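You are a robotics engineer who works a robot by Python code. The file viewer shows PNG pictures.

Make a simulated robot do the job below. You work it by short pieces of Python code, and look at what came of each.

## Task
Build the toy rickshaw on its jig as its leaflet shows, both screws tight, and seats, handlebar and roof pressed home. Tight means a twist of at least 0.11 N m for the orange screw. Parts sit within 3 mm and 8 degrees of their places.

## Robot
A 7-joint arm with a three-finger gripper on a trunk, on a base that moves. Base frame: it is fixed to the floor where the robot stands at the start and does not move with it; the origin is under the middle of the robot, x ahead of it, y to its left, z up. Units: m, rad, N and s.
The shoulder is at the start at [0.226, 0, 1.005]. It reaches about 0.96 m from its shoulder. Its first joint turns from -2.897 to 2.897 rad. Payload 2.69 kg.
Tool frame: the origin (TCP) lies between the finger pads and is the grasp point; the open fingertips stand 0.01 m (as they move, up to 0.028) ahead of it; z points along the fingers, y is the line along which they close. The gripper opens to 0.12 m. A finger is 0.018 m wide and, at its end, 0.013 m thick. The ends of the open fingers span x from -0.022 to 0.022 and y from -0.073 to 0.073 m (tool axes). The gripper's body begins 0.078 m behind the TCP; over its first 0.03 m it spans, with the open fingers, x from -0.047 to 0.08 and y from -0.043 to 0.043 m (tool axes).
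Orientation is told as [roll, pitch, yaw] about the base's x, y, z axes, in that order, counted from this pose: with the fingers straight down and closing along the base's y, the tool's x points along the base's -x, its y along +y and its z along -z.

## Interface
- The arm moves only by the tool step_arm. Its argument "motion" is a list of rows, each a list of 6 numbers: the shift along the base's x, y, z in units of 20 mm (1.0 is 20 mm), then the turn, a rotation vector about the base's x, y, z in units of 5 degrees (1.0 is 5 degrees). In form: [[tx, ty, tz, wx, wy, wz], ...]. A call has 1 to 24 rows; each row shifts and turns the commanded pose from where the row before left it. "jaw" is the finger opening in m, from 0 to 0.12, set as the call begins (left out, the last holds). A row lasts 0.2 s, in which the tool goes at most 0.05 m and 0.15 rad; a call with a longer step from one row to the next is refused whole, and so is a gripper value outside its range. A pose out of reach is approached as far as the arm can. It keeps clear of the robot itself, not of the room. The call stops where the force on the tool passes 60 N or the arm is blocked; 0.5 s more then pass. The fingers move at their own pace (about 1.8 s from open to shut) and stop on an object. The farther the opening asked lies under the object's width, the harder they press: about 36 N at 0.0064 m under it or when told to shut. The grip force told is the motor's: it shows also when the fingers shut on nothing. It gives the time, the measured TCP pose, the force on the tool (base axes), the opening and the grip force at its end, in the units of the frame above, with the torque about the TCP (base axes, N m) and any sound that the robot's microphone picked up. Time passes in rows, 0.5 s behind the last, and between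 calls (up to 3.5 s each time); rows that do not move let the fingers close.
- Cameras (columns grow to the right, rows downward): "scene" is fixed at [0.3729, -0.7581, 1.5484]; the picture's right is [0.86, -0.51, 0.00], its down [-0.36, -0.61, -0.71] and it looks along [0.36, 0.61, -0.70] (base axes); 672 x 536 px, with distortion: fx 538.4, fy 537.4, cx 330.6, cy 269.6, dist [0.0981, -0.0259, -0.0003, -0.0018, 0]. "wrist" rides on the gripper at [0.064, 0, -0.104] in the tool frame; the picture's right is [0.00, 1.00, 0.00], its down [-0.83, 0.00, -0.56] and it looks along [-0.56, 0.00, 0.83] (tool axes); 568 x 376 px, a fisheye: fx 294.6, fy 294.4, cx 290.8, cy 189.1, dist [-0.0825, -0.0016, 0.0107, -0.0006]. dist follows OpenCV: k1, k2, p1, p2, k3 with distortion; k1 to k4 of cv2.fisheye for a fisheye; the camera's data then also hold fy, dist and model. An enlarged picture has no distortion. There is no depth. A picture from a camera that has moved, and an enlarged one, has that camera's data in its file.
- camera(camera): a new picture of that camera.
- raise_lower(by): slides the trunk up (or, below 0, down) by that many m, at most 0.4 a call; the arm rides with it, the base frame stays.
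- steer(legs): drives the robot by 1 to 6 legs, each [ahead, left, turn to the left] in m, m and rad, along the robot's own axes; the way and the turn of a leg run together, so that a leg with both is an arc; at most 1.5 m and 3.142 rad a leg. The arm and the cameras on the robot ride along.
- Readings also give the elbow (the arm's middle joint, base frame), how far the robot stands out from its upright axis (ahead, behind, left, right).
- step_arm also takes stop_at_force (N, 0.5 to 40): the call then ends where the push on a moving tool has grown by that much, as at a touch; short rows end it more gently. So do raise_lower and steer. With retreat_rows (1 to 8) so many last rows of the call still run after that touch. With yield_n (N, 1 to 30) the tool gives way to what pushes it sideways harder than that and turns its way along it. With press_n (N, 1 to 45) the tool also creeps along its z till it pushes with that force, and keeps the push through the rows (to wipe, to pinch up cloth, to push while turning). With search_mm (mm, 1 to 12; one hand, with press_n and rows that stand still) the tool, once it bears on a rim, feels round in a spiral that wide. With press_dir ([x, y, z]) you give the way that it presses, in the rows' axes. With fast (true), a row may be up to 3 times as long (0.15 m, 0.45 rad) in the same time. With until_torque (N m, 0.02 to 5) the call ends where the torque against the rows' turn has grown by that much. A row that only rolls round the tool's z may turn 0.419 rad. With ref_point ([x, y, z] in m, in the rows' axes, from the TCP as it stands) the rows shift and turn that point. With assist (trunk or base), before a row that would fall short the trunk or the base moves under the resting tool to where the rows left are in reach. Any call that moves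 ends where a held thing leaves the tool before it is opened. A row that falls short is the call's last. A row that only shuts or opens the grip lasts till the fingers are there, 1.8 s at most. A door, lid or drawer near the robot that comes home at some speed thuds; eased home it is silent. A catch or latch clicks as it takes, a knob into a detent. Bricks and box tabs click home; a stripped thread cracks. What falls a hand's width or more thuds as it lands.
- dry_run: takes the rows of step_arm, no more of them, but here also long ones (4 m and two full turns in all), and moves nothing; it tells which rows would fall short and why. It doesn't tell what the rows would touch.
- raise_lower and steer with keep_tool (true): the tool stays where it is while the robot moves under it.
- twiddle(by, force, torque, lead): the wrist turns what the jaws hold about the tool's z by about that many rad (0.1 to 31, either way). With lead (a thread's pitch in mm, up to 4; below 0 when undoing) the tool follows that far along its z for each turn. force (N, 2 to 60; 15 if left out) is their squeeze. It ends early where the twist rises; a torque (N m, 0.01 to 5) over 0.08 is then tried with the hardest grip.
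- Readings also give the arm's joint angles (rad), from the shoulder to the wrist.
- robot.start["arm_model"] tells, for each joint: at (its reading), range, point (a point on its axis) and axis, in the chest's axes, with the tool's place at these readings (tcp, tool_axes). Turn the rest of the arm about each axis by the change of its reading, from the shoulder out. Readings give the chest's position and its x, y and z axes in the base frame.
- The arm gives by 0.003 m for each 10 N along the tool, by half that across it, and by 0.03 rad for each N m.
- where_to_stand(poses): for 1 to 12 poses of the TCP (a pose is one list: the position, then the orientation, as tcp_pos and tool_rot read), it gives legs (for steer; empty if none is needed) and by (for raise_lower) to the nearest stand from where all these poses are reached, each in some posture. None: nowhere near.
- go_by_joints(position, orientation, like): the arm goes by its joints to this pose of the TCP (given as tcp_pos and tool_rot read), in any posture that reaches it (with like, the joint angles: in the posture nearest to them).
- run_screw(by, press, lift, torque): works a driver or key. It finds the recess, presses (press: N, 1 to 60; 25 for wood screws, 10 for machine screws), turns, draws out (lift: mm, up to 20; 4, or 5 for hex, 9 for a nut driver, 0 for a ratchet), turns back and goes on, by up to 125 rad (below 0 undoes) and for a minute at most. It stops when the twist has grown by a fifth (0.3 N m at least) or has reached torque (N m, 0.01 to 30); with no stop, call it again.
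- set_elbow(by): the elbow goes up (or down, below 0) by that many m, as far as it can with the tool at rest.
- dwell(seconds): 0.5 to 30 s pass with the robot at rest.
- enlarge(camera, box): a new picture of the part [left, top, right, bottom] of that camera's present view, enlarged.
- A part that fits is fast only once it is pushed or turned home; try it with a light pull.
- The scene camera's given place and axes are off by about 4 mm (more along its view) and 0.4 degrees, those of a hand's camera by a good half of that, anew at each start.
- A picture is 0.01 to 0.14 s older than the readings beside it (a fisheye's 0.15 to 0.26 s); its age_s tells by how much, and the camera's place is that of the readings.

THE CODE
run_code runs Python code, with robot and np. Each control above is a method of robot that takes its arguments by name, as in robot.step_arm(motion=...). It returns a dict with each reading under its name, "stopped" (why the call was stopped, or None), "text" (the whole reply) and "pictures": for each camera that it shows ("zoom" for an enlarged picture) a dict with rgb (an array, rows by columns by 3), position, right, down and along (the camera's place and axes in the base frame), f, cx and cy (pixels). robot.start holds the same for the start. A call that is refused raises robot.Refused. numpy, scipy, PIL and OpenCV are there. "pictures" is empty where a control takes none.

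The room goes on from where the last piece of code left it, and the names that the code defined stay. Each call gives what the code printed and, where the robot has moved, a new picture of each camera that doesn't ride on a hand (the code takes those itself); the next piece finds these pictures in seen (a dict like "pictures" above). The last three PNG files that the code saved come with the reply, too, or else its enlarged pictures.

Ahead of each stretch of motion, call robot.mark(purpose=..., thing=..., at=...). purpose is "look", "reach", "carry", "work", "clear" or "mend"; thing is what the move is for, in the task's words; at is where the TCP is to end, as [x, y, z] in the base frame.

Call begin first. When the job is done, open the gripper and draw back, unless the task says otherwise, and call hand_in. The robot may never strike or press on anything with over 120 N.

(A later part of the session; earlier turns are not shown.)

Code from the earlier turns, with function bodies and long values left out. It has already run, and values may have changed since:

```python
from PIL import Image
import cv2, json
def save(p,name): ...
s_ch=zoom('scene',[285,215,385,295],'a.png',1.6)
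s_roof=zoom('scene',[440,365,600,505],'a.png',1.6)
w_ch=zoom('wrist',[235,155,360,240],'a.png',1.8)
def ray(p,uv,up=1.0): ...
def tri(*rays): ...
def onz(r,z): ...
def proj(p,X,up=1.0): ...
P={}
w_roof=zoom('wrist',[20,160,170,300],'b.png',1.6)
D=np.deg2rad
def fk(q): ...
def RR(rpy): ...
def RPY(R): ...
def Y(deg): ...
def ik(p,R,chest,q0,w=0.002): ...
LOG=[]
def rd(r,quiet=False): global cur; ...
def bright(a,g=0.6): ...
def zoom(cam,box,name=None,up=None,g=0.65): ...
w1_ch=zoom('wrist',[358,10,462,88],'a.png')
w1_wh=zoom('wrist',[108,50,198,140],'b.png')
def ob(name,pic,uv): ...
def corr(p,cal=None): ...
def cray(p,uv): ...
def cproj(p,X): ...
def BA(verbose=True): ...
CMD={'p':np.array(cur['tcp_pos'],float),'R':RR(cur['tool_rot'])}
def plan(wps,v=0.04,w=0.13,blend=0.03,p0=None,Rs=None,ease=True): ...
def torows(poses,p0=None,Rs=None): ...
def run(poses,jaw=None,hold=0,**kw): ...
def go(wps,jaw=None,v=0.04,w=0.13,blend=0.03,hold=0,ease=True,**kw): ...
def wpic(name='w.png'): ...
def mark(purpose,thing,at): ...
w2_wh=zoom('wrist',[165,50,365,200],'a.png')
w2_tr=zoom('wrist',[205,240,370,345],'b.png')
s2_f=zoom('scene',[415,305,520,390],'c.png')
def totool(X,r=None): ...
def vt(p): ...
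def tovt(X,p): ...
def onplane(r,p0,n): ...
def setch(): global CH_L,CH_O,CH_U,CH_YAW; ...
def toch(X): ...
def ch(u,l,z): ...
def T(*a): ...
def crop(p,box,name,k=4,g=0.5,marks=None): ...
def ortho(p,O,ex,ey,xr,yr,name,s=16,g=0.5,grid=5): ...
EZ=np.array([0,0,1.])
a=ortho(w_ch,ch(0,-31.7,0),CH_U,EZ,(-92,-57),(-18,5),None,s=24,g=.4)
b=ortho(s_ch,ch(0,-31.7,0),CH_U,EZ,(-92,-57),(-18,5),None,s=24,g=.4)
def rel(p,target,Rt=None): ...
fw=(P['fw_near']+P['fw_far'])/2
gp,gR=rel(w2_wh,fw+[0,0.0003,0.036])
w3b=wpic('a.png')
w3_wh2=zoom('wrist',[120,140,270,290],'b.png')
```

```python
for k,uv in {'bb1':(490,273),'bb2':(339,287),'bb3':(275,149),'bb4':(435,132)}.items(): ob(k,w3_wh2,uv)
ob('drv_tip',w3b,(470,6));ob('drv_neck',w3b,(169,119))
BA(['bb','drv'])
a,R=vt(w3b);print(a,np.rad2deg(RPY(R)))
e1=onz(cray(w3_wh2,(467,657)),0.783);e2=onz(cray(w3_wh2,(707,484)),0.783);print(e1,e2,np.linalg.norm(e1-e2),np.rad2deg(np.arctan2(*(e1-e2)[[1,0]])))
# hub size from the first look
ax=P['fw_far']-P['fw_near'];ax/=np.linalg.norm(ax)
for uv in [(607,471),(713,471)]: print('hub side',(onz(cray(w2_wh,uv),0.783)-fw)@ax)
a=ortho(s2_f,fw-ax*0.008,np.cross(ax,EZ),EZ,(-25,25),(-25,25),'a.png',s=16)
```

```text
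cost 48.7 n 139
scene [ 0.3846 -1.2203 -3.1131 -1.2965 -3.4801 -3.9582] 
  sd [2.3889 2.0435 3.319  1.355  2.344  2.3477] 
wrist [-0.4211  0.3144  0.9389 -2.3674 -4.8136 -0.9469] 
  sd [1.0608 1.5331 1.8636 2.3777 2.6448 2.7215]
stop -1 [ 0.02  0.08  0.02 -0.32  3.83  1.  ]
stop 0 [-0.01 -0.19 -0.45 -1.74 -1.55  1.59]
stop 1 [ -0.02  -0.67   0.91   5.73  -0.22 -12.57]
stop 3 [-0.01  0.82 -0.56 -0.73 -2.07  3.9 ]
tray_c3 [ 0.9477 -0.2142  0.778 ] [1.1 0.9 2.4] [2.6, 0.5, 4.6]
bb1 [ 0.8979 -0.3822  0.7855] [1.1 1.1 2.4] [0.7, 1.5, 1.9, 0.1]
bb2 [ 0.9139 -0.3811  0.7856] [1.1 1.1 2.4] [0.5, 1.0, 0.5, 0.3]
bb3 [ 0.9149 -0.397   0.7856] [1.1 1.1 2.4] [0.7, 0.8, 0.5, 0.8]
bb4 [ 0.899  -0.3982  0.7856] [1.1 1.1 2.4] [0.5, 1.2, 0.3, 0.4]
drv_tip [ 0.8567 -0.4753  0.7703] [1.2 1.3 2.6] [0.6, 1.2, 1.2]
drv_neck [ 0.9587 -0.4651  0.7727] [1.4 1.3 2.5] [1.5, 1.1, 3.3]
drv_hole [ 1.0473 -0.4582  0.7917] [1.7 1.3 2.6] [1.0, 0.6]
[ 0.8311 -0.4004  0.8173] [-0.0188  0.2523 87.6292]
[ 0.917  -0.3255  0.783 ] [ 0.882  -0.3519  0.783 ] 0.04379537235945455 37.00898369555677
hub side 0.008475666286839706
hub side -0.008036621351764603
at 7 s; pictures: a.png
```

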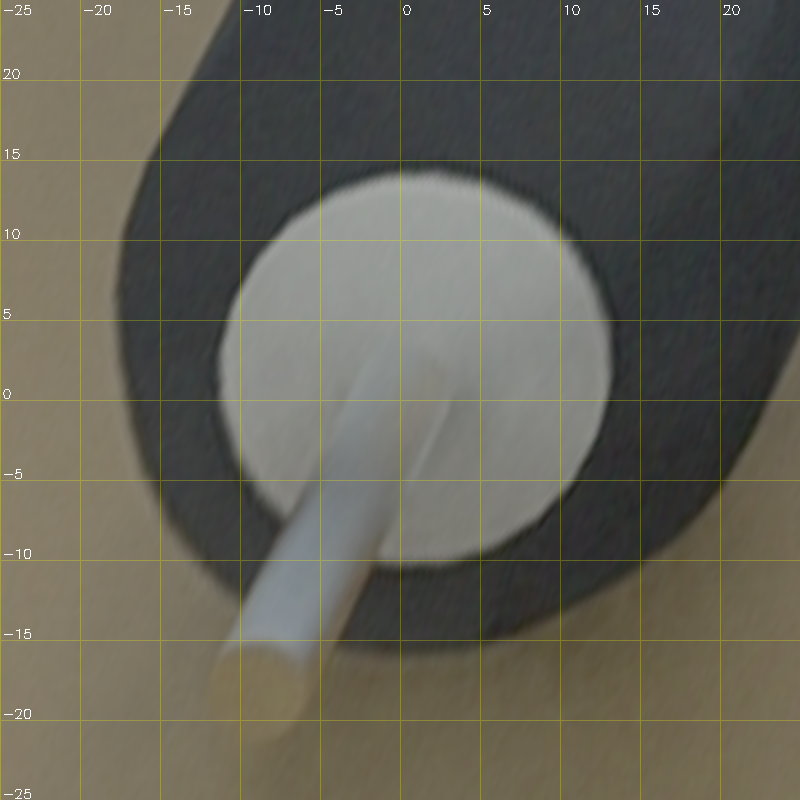

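```python
ZT=0.7625
lo=onz(cray(w3_wh2,(707,484)),ZT+0.0016)
o,d=cray(w3_wh2,(467,657))
b=(o-lo)@d;c=(o-lo)@(o-lo)-0.036**2
print('disc',b*b-c)
for t in (-b-np.sqrt(max(b*b-c,0)),-b+np.sqrt(max(b*b-c,0))):
    hi=o+t*d;v=hi-lo;print(lo,hi,'el',np.rad2deg(np.arcsin(v[2]/np.linalg.norm(v))),'az',np.rad2deg(np.arctan2(v[1],v[0])),np.linalg.norm(v))
for el in (50,55,60):
    hi=onz((o,d),lo[2]+0.036*np.sin(D(el)));v=hi-lo;print(el,hi,np.linalg.norm(v),'az',np.rad2deg(np.arctan2(v[1],v[0])),(v/np.linalg.norm(v))@d)
# roof corners
print('roof front near',T((s_roof,(181,218)),(w1_wh,(47,119))),'front far',T((s_roof,(335,98)),(w1_wh,(258,535))))
print(T((w3b,(588,49)),(w1_wh,(258,535))),T((w3b,(908,36)),(w1_wh,(47,119))),T((s_roof,(356,94)),(w1_wh,(199,551))))
print('roof rear top near',T((s_roof,(708,685)),(w_roof,(337,351))))
```

```text
disc 9.279018732217398e-05
[ 0.8894 -0.3366  0.7641] [ 0.9104 -0.3358  0.7933] el 54.306996390851076 az 2.176096832098743 0.036000000000000046
[ 0.8894 -0.3366  0.7641] [ 0.9184 -0.3235  0.7809] el 27.865821121861522 az 24.47924040657816 0.03600000000000002
50 [ 0.9114 -0.3342  0.7917] 0.035397700309492276 az 6.3505846318017865 -0.19933546079019593
55 [ 0.9102 -0.3361  0.7936] 0.03610659450515091 az 1.501915138871861 -0.2776165834707407
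60 [ 0.9091 -0.3378  0.7953] 0.036919639400928864 az -3.30041294212517 -0.342451297881285
roof front near (array([ 0.7709, -0.4691,  0.8228]), array([0.2, 0.2])) front far (array([ 0.8279, -0.4615,  0.8227]), array([0.03, 0.03]))
(array([ 0.828 , -0.4616,  0.8226]), array([0.18, 0.18])) (array([ 0.7702, -0.47  ,  0.8227]), array([0.9, 0.9])) (array([ 0.8286, -0.4665,  0.8304]), array([0.06, 0.06]))
roof rear top near (array([ 0.791 , -0.6225,  0.8301]), array([0.3, 0.3]))
at 7 s; pictures: none, as the robot has not moved
```

```python
def slant(az,el,side=1):
    z=np.array([np.cos(D(el))*np.cos(D(az)),np.cos(D(el))*np.sin(D(az)),-np.sin(D(el))])
    x=side*np.array([np.sin(D(az)),-np.cos(D(az)),0]);return np.stack([x,np.cross(z,x),z],1)
Rg=slant(2,42);wc=np.array([0.8999,-0.3362,0.7787])
pre=wc-0.066*Rg[:,2]-0.0015*Rg[:,1]+np.array([-0.001,-0.001,0])
ps=plan([(pre,Rg)],v=0.03,w=0.12)
print(robot.dry_run(motion=torows(ps))['text'])
mark('mend','front wheel',pre+0.035*Rg[:,2])
run(ps,jaw=0.026)
w4=wpic('a.png')
w4_wh=zoom('wrist',[190,40,390,200],'b.png')
s4=zoom('scene',[405,275,525,375],'c.png')
```

```text
every row is in reach
t 9.6 p [0.8519, -0.3385, 0.8235] rot [-48.07   0.29  92.36] F [0.2, -0.9, 0.0] M [0.01, 0.02, -0.03] gap 0.0266 grip 0.1 q [-0.449, 1.925, 1.782, 2.548, 2.243, 1.644, -0.653] stop: None ["joints allow a turn about the tool's z of: [3.665, -2.618]"]
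   meas-cmd mm [ 1.   0.4 -0.5] deg [-0.28 -0.08  0.36]
at 10 s; pictures: scene, a.png, b.png, c.png
```

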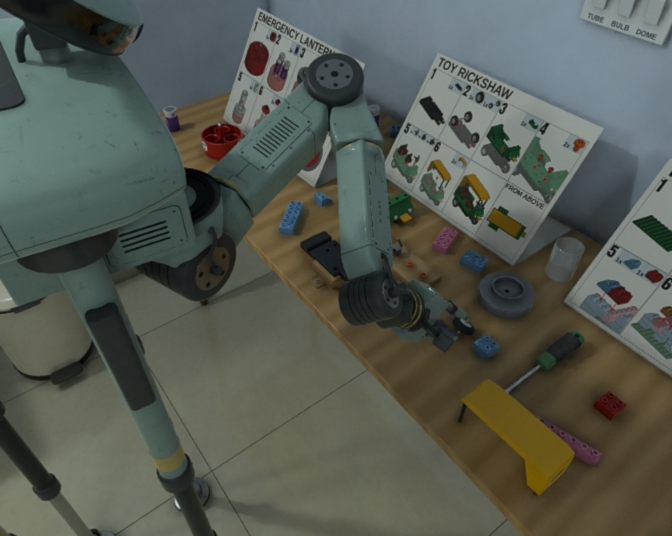

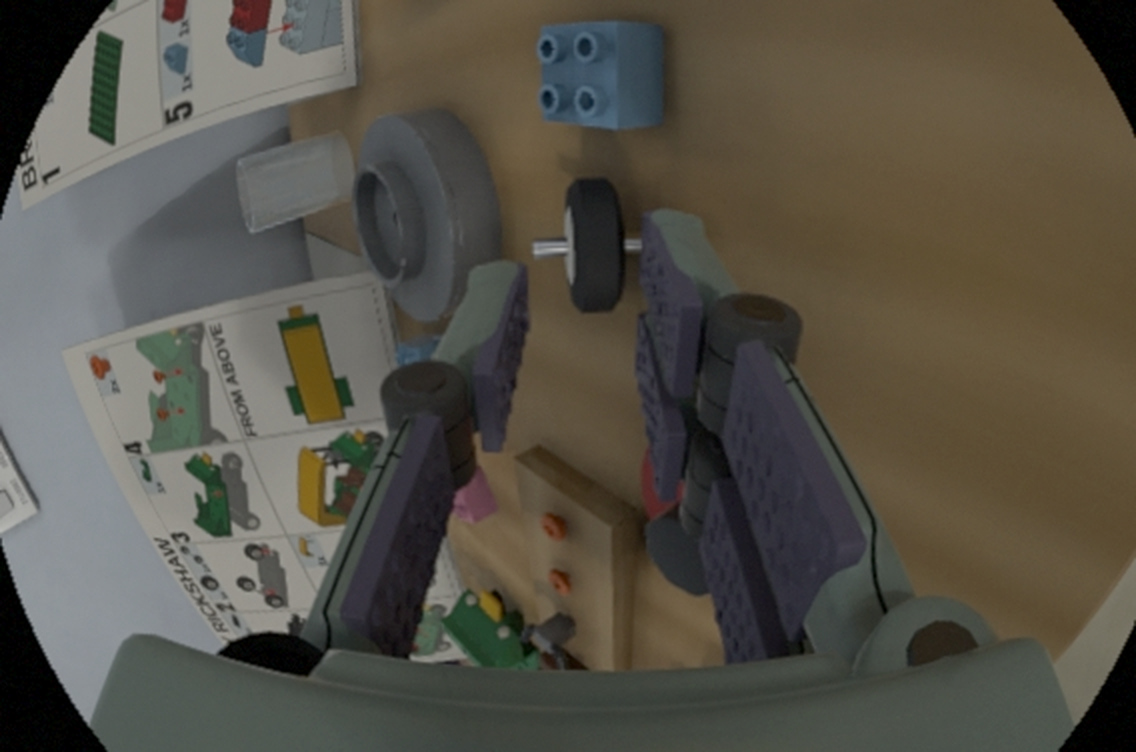

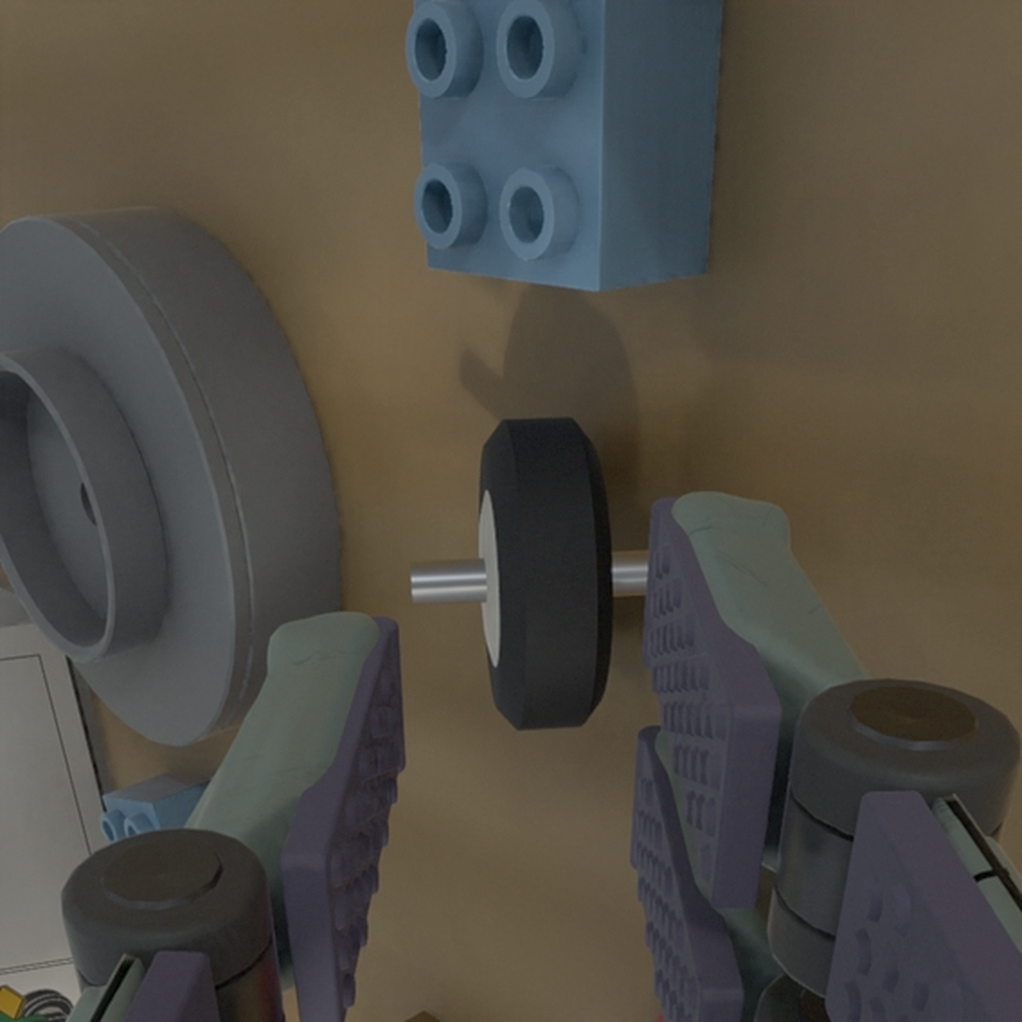

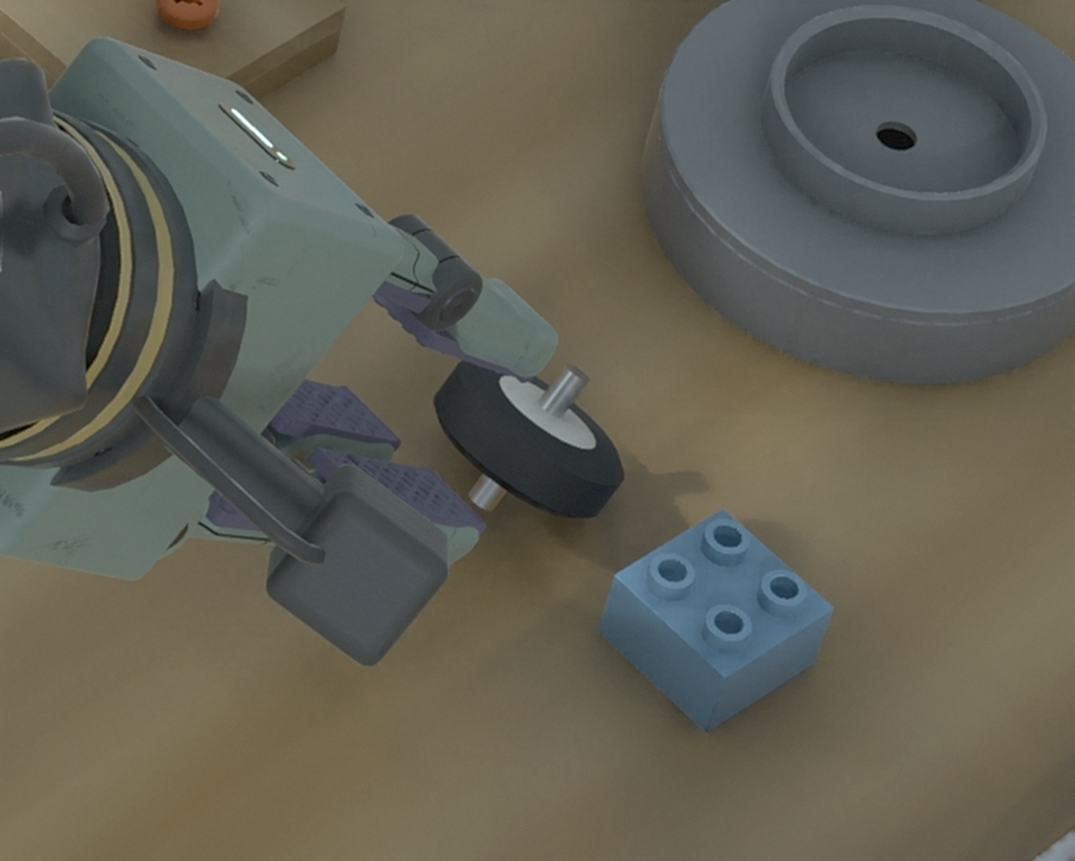

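```python
for k,uv in {'bb1':(526,214),'bb2':(437,206),'bb3':(430,49),'bb4':(525,47)}.items(): ob(k,w4_wh,uv)
ob('screw2',w4,(550.5,527));ob('screw1',w4,(557,582));ob('tray_c1',w4,(613,530))
ob('fw2_hi',w4_wh,(412,582));ob('fw2_hi',s4,(576,374));ob('fw2_hi',w3_wh2,(467,657))
ob('fw2_lo',s4,(481,502));ob('fw2_lo',w3_wh2,(707,484))
ob('f4_a',s4,(486,524));ob('f4_a',w4_wh,(652,504))
ob('f4_c',s4,(401,442));ob('f4_c',w4_wh,(639,731))
BA(['fw','f4','bb'])
a,R=vt(w4_wh);print(a,np.rad2deg(RPY(R)))
for k in ['fw2_hi','fw2_lo','f4_a','f4_c']: print(k,tovt(P[k],w4_wh))
wc=(P['fw2_hi']+P['fw2_lo'])/2;print(wc,tovt(wc,w4_wh),np.linalg.norm(P['fw2_hi']-P['fw2_lo']))
```

```text
cost 59.1 n 159
scene [-0.5295 -0.1172 -2.7218 -1.0635 -2.6321 -3.4719] 
  sd [2.2196 1.619  3.2178 1.3023 2.1913 2.2296] 
wrist [-0.3101 -0.4691  1.7956 -3.0123 -4.6664  0.3189] 
  sd [0.9288 1.0379 1.4179 2.1191 2.4626 2.5441]
stop -1 [ 0.02  0.14 -0.02 -0.9   4.13  1.09]
stop 0 [-0.09 -0.33 -0.4  -2.54 -1.32  1.6 ]
stop 1 [ -0.14  -0.65   0.95   4.91  -0.82 -12.54]
stop 3 [-0.14  0.64 -0.38 -1.03 -2.32  4.8 ]
stop 4 [ 0.42  0.22 -0.16  2.53  3.23  0.19]
tray_c3 [ 0.9477 -0.2144  0.7768] [1.  0.9 1.6] [2.6, 0.5, 4.6]
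bb1 [ 0.8977 -0.3824  0.7844] [0.9 1.  1.5] [0.5, 1.5, 2.1, 0.1, 0.2]
bb2 [ 0.9137 -0.3813  0.7844] [0.9 1.  1.6] [0.4, 1.1, 0.5, 0.1, 0.7]
bb3 [ 0.9147 -0.3973  0.7844] [1.  1.  1.6] [0.7, 0.8, 0.5, 1.0, 0.9]
bb4 [ 0.8988 -0.3984  0.7844] [0.9 1.  1.5] [0.7, 1.4, 0.1, 0.2, 1.0]
fw_near [ 0.8139 -0.3996  0.7821] [0.9 1.  1.6] [2.8, 0.3, 1.4]
fw_far [ 0.8499 -0.4016  0.7827] [0.9 1.  1.6] [1.8, 0.6, 0.9]
fw2_hi [ 0.9102 -0.3358  0.7921] [1.  1.  1.6] [0.7, 1.2, 0.4]
fw2_lo [ 0.8887 -0.3376  0.764 ] [1.  1.1 1.8] [0.3, 0.2]
f4_a [ 0.8644 -0.3604  0.7961] [1.5 1.2 2. ] [2.4, 1.0]
f4_c [ 0.8641 -0.3334  0.7949] [1.6 1.5 2.2] [0.3, 0.2]
[ 0.8525 -0.3393  0.8244] [-47.8861   0.1725  92.1074]
fw2_hi [-0.0014 -0.0148  0.0645]
fw2_lo [-0.0005  0.0205  0.0675]
f4_a [0.0214 0.0136 0.0273]
f4_c [-0.0055  0.0139  0.0286]
[ 0.8995 -0.3367  0.778 ] [-0.001   0.0028  0.066 ] 0.03545428544381564
at 10 s; pictures: none, as the robot has not moved
```

```python
gp=CMD['p']+R@np.array([-0.001,0.0012,0.0335])
mark('mend','front wheel',gp)
go([(gp,None)],v=0.005,stop_at_force=4,ease=False)
w5a=zoom('wrist',[210,60,370,200],'a.png')
go([(CMD['p'],None)],jaw=0.0175)
w5b=zoom('wrist',[210,60,370,200],'b.png')
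s5=zoom('scene',[415,290,520,375],'c.png')
```

```text
t 11.5 p [0.8753, -0.3355, 0.8011] rot [-48.01   0.29  92.3 ] F [-0.6, 0.3, 0.1] M [-0.01, -0.01, 0.03] gap 0.0266 grip 0.0 q [-0.456, 1.897, 1.861, 2.491, 2.323, 1.588, -0.625] stop: None ["joints allow a turn about the tool's z of: [3.665, -2.967]"]
   meas-cmd mm [0.4 1.6 0.5] deg [-0.29 -0.02  0.3 ]
t 12.1 p [0.8756, -0.3356, 0.801] rot [-48.01   0.29  92.3 ] F [-0.2, -0.3, 0.7] M [0.0, 0.01, -0.02] gap 0.0171 grip 0.1 q [-0.456, 1.897, 1.861, 2.491, 2.323, 1.588, -0.625] stop: None ['mean force: [-0.17, -0.22, 0.35]', "joints allow a turn about the tool's z of: [3.665, -2.967]"]
   meas-cmd mm [0.7 1.5 0.4] deg [-0.29 -0.02  0.3 ]
at 12 s; pictures: scene, a.png, b.png, c.png
```

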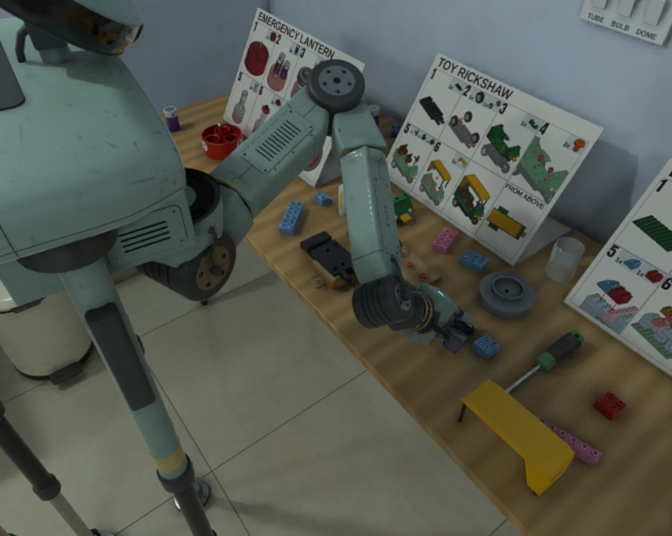

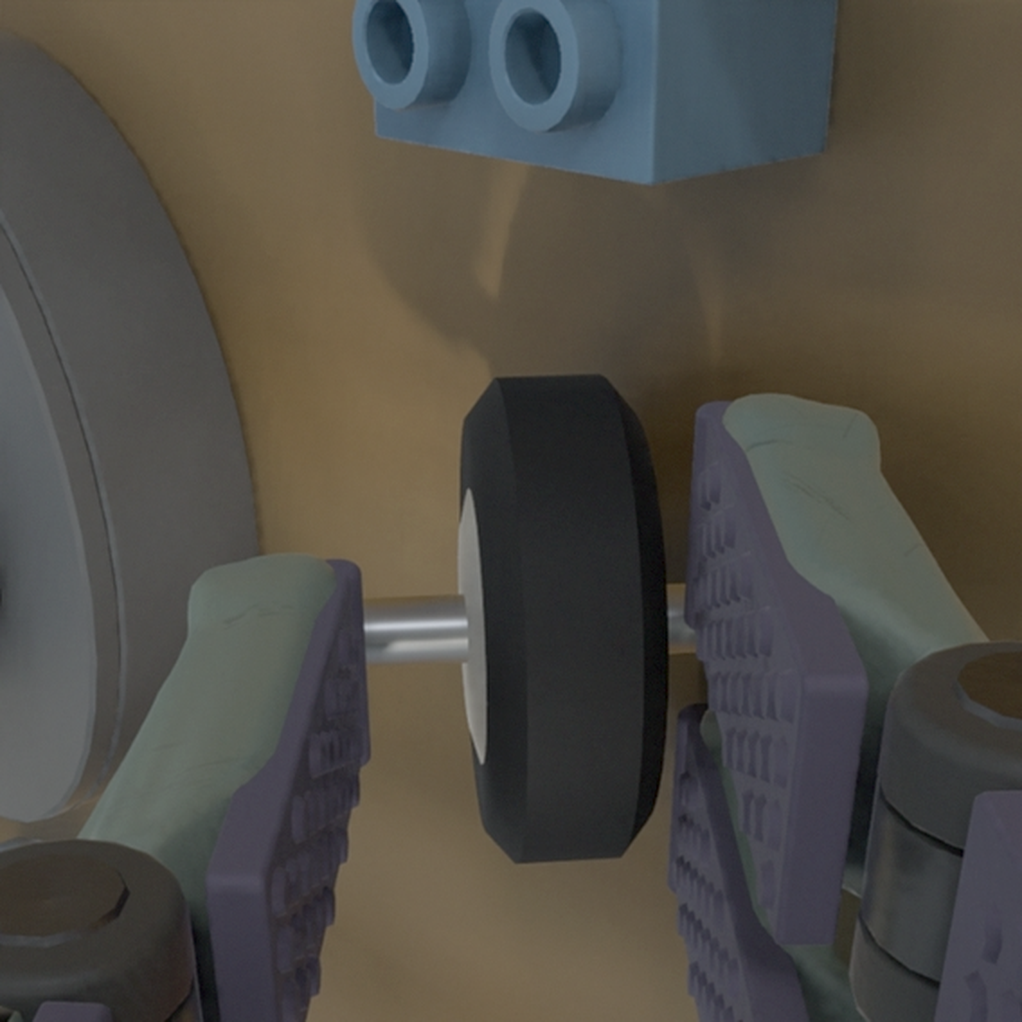

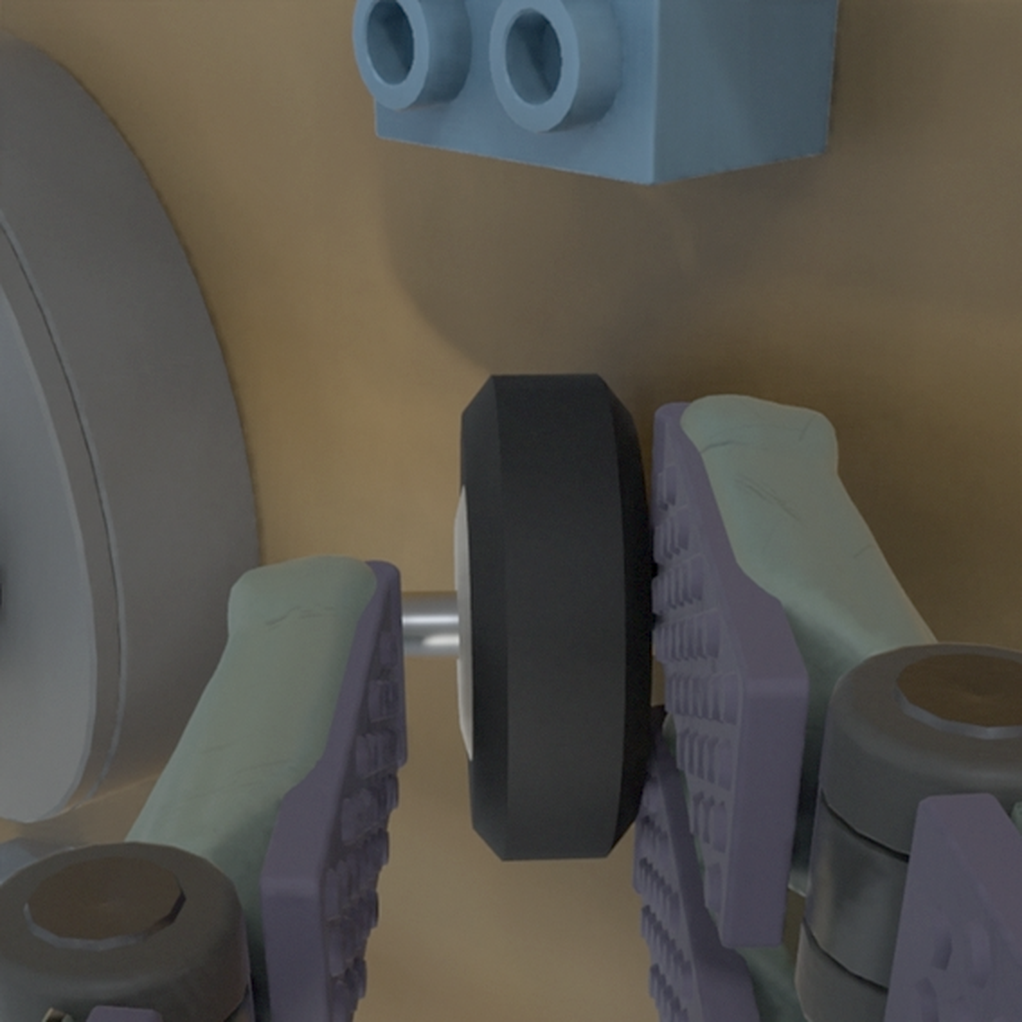

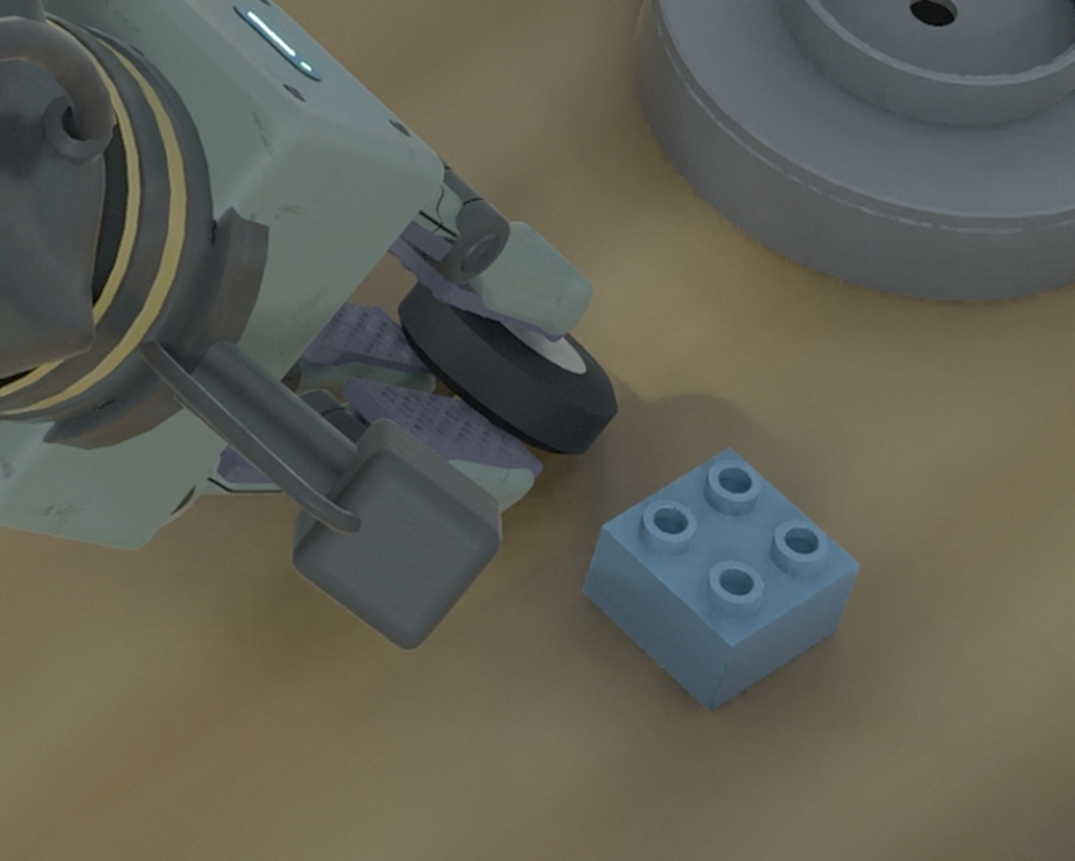

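```python
go([(CMD['p'],None)],jaw=0.014,hold=1)
w5c=zoom('wrist',[210,60,370,200],'a.png')
s5=zoom('scene',[415,290,520,375],'c.png')
```

```text
t 12.7 p [0.8756, -0.3356, 0.801] rot [-48.01   0.29  92.3 ] F [-0.5, -0.2, 0.7] M [0.04, 0.0, -0.01] gap 0.0143 grip 0.1 q [-0.456, 1.897, 1.861, 2.491, 2.323, 1.588, -0.625] stop: None ['mean force: [0.05, -0.12, -0.24]', "joints allow a turn about the tool's z of: [3.665, -2.967]"]
   meas-cmd mm [0.7 1.5 0.4] deg [-0.29 -0.02  0.3 ]
at 13 s; pictures: scene, a.png, c.png
```

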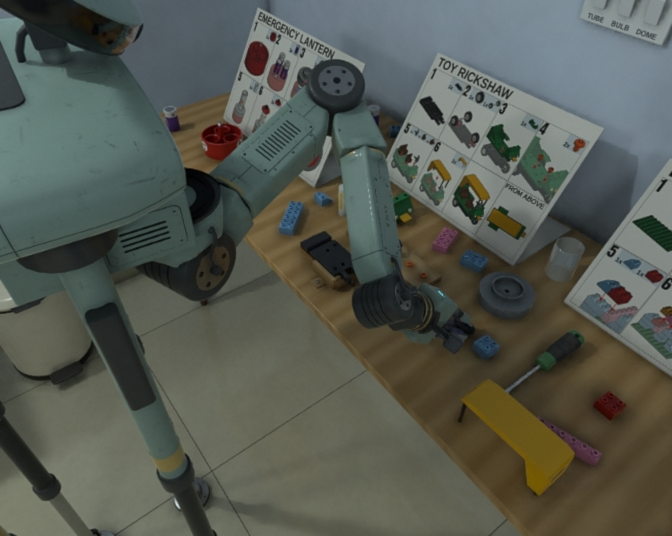

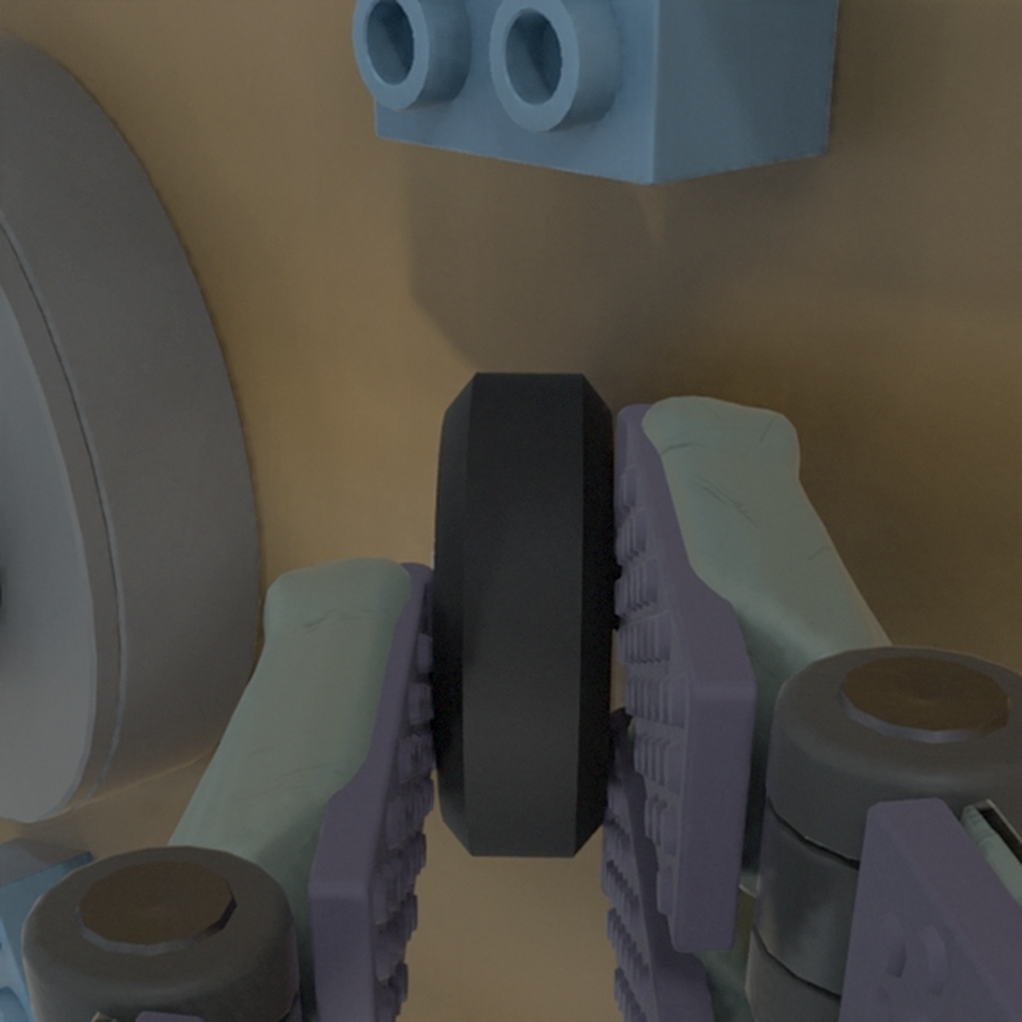

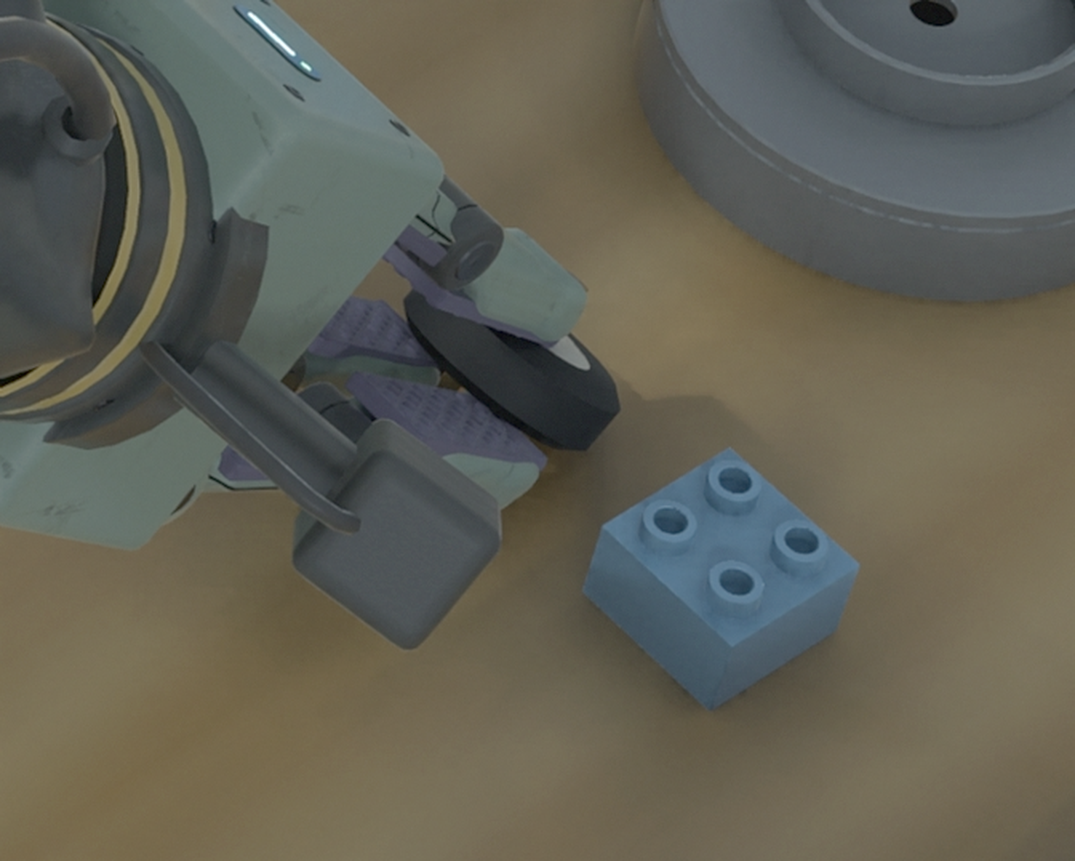

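```python
go([(CMD['p'],None)],jaw=0.0109,hold=1)
w5c=zoom('wrist',[210,60,370,200],'a.png')
```

```text
t 13.3 p [0.8756, -0.3356, 0.801] rot [-48.01   0.29  92.3 ] F [-0.2, 0.0, -0.1] M [-0.02, -0.03, 0.03] gap 0.0141 grip 12.8 q [-0.456, 1.897, 1.861, 2.491, 2.323, 1.588, -0.625] stop: None ['mean force: [0.34, -0.03, -0.23]', "joints allow a turn about the tool's z of: [3.665, -2.967]"]
   meas-cmd mm [0.7 1.5 0.4] deg [-0.29 -0.02  0.3 ]
at 13 s; pictures: scene, a.png
```

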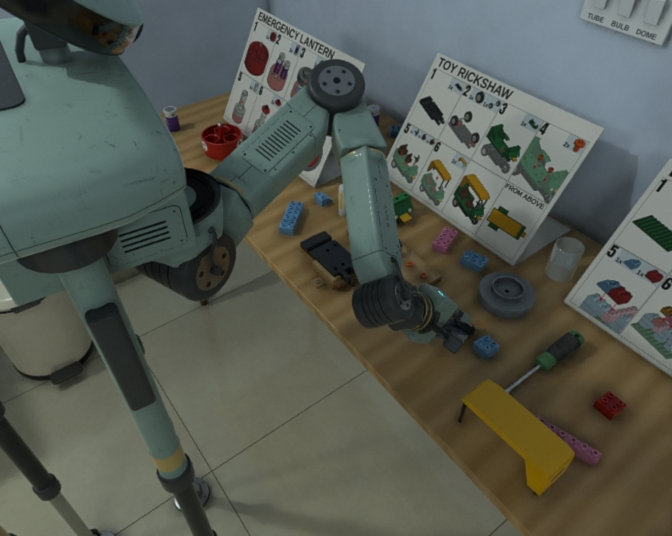

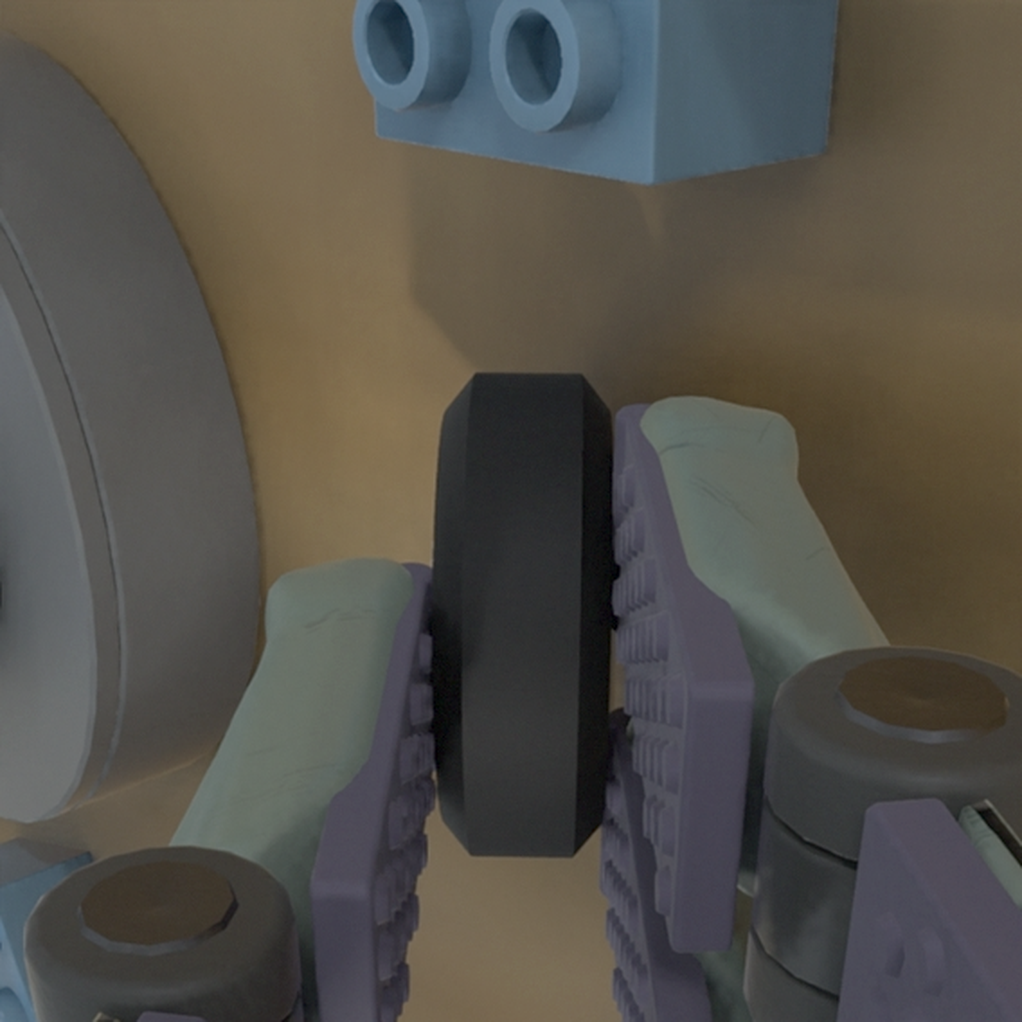

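```python
def tray_(p,uv):
    "ray in the tool frame"
    a,R=vt(p);o,d=cray(p,uv);return (o-a)@R,d@R
def disc(p,uv1,uv2,rad):
    o,d1=tray_(p,uv1);_,d2=tray_(p,uv2);h=np.arccos(d1@d2)/2;m=d1+d2;m/=np.linalg.norm(m);return o+m*rad/np.sin(h)
for rad in (0.0205,0.021,0.0215): print(rad,disc(w4_wh,(537,419),(553,728),rad),disc(w5c,(529,373),(523,856),rad))
Rj=Y(90+CH_YAW)
hov=ch(44,0,25+33)+[-0.0012,-0.0008,0]
mark('carry','front wheel',ch(44,0,28))
go([(CMD['p']+[-0.008,0.004,0.05],slant(2,50),0.025),(hov+[0.01,-0.025,0.025],slant(6,85)),(hov,Rj,0.02)],hold=1)
w6=wpic('a.png')
w6z=zoom('wrist',[190,60,390,260],'b.png')
s6=zoom('scene',[295,210,400,295],'c.png')
```

```text
0.0205 [-0.0004  0.0035  0.0635] [0.0017 0.0004 0.0314]
0.021 [-0.0019  0.0036  0.0675] [0.0002 0.0004 0.0347]
0.0215 [-0.0035  0.0037  0.0715] [-0.0013  0.0004  0.0379]
t 15.7 p [0.7852, -0.1473, 0.8573] rot [ 0.23  0.   96.26] F [-0.3, 0.2, -0.3] M [-0.05, 0.04, -0.03] gap 0.0141 grip 13.5 q [-1.257, 1.738, 1.339, 2.423, 1.283, 1.593, 0.269] stop: None ["joints allow a turn about the tool's z of: [2.793, -2.094]"]
   meas-cmd mm [ 0.1 -0.5  1.7] deg [-0.03  0.23 -0.24]
at 16 s; pictures: scene, a.png, b.png, c.png
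```

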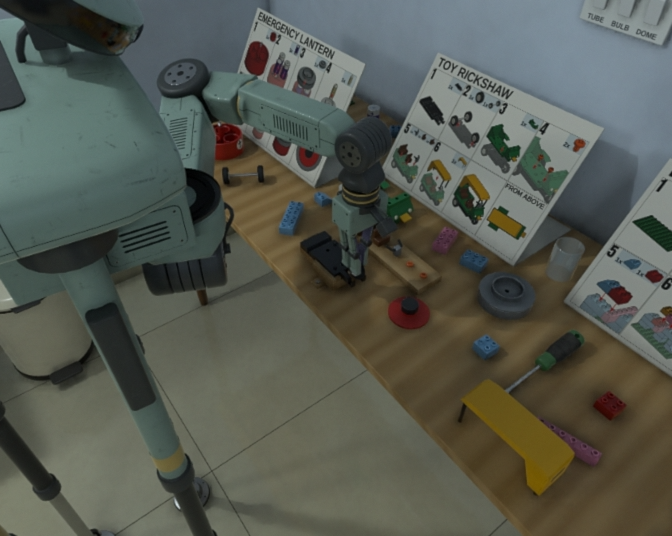

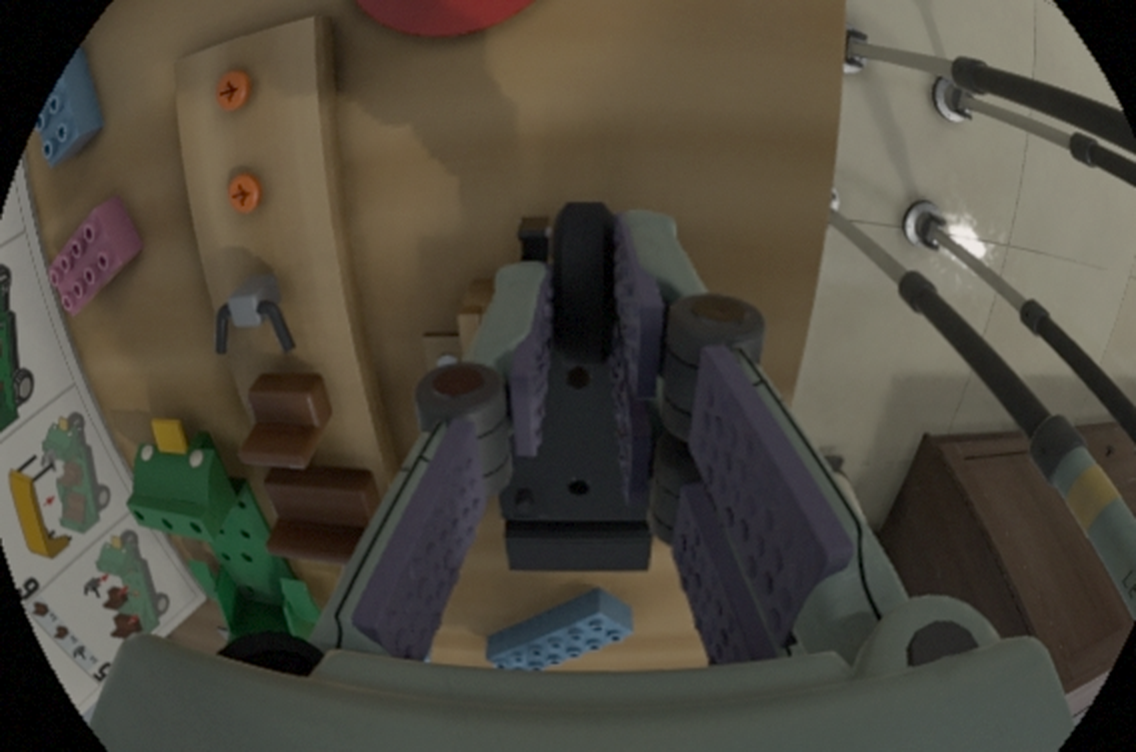

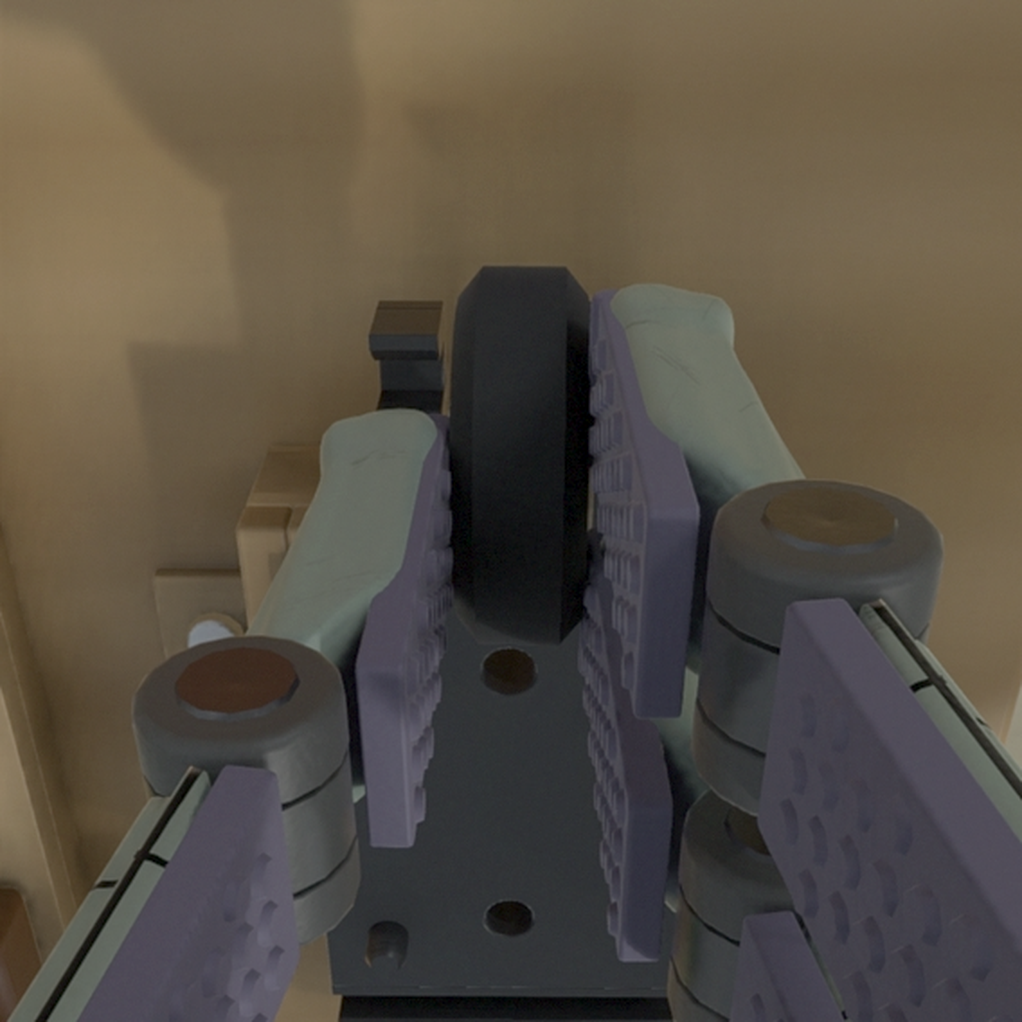

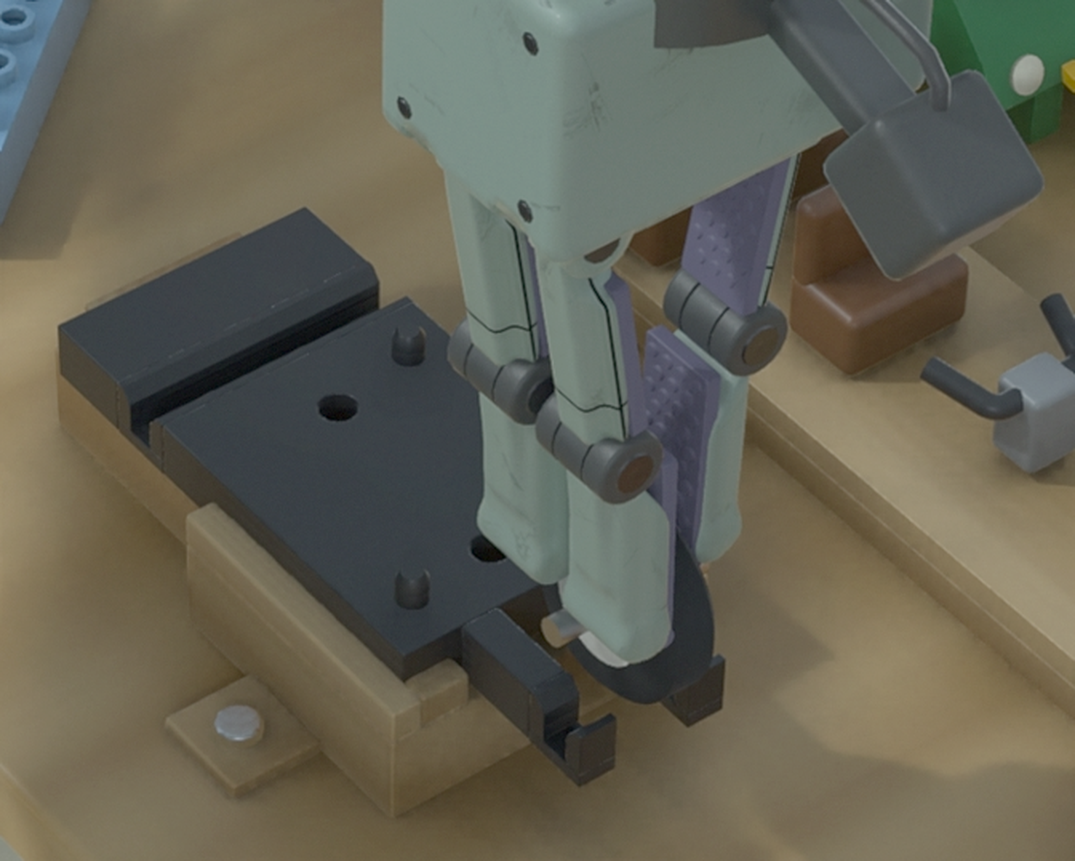

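```python
w6_tr=zoom('wrist',[80,25,200,185],'a.png')
w6_b=zoom('wrist',[62,175,200,320],'b.png')
s6_ax=zoom('scene',[195,135,300,220],'c.png')
```

```text
at 16 s; pictures: a.png, b.png, c.png
```

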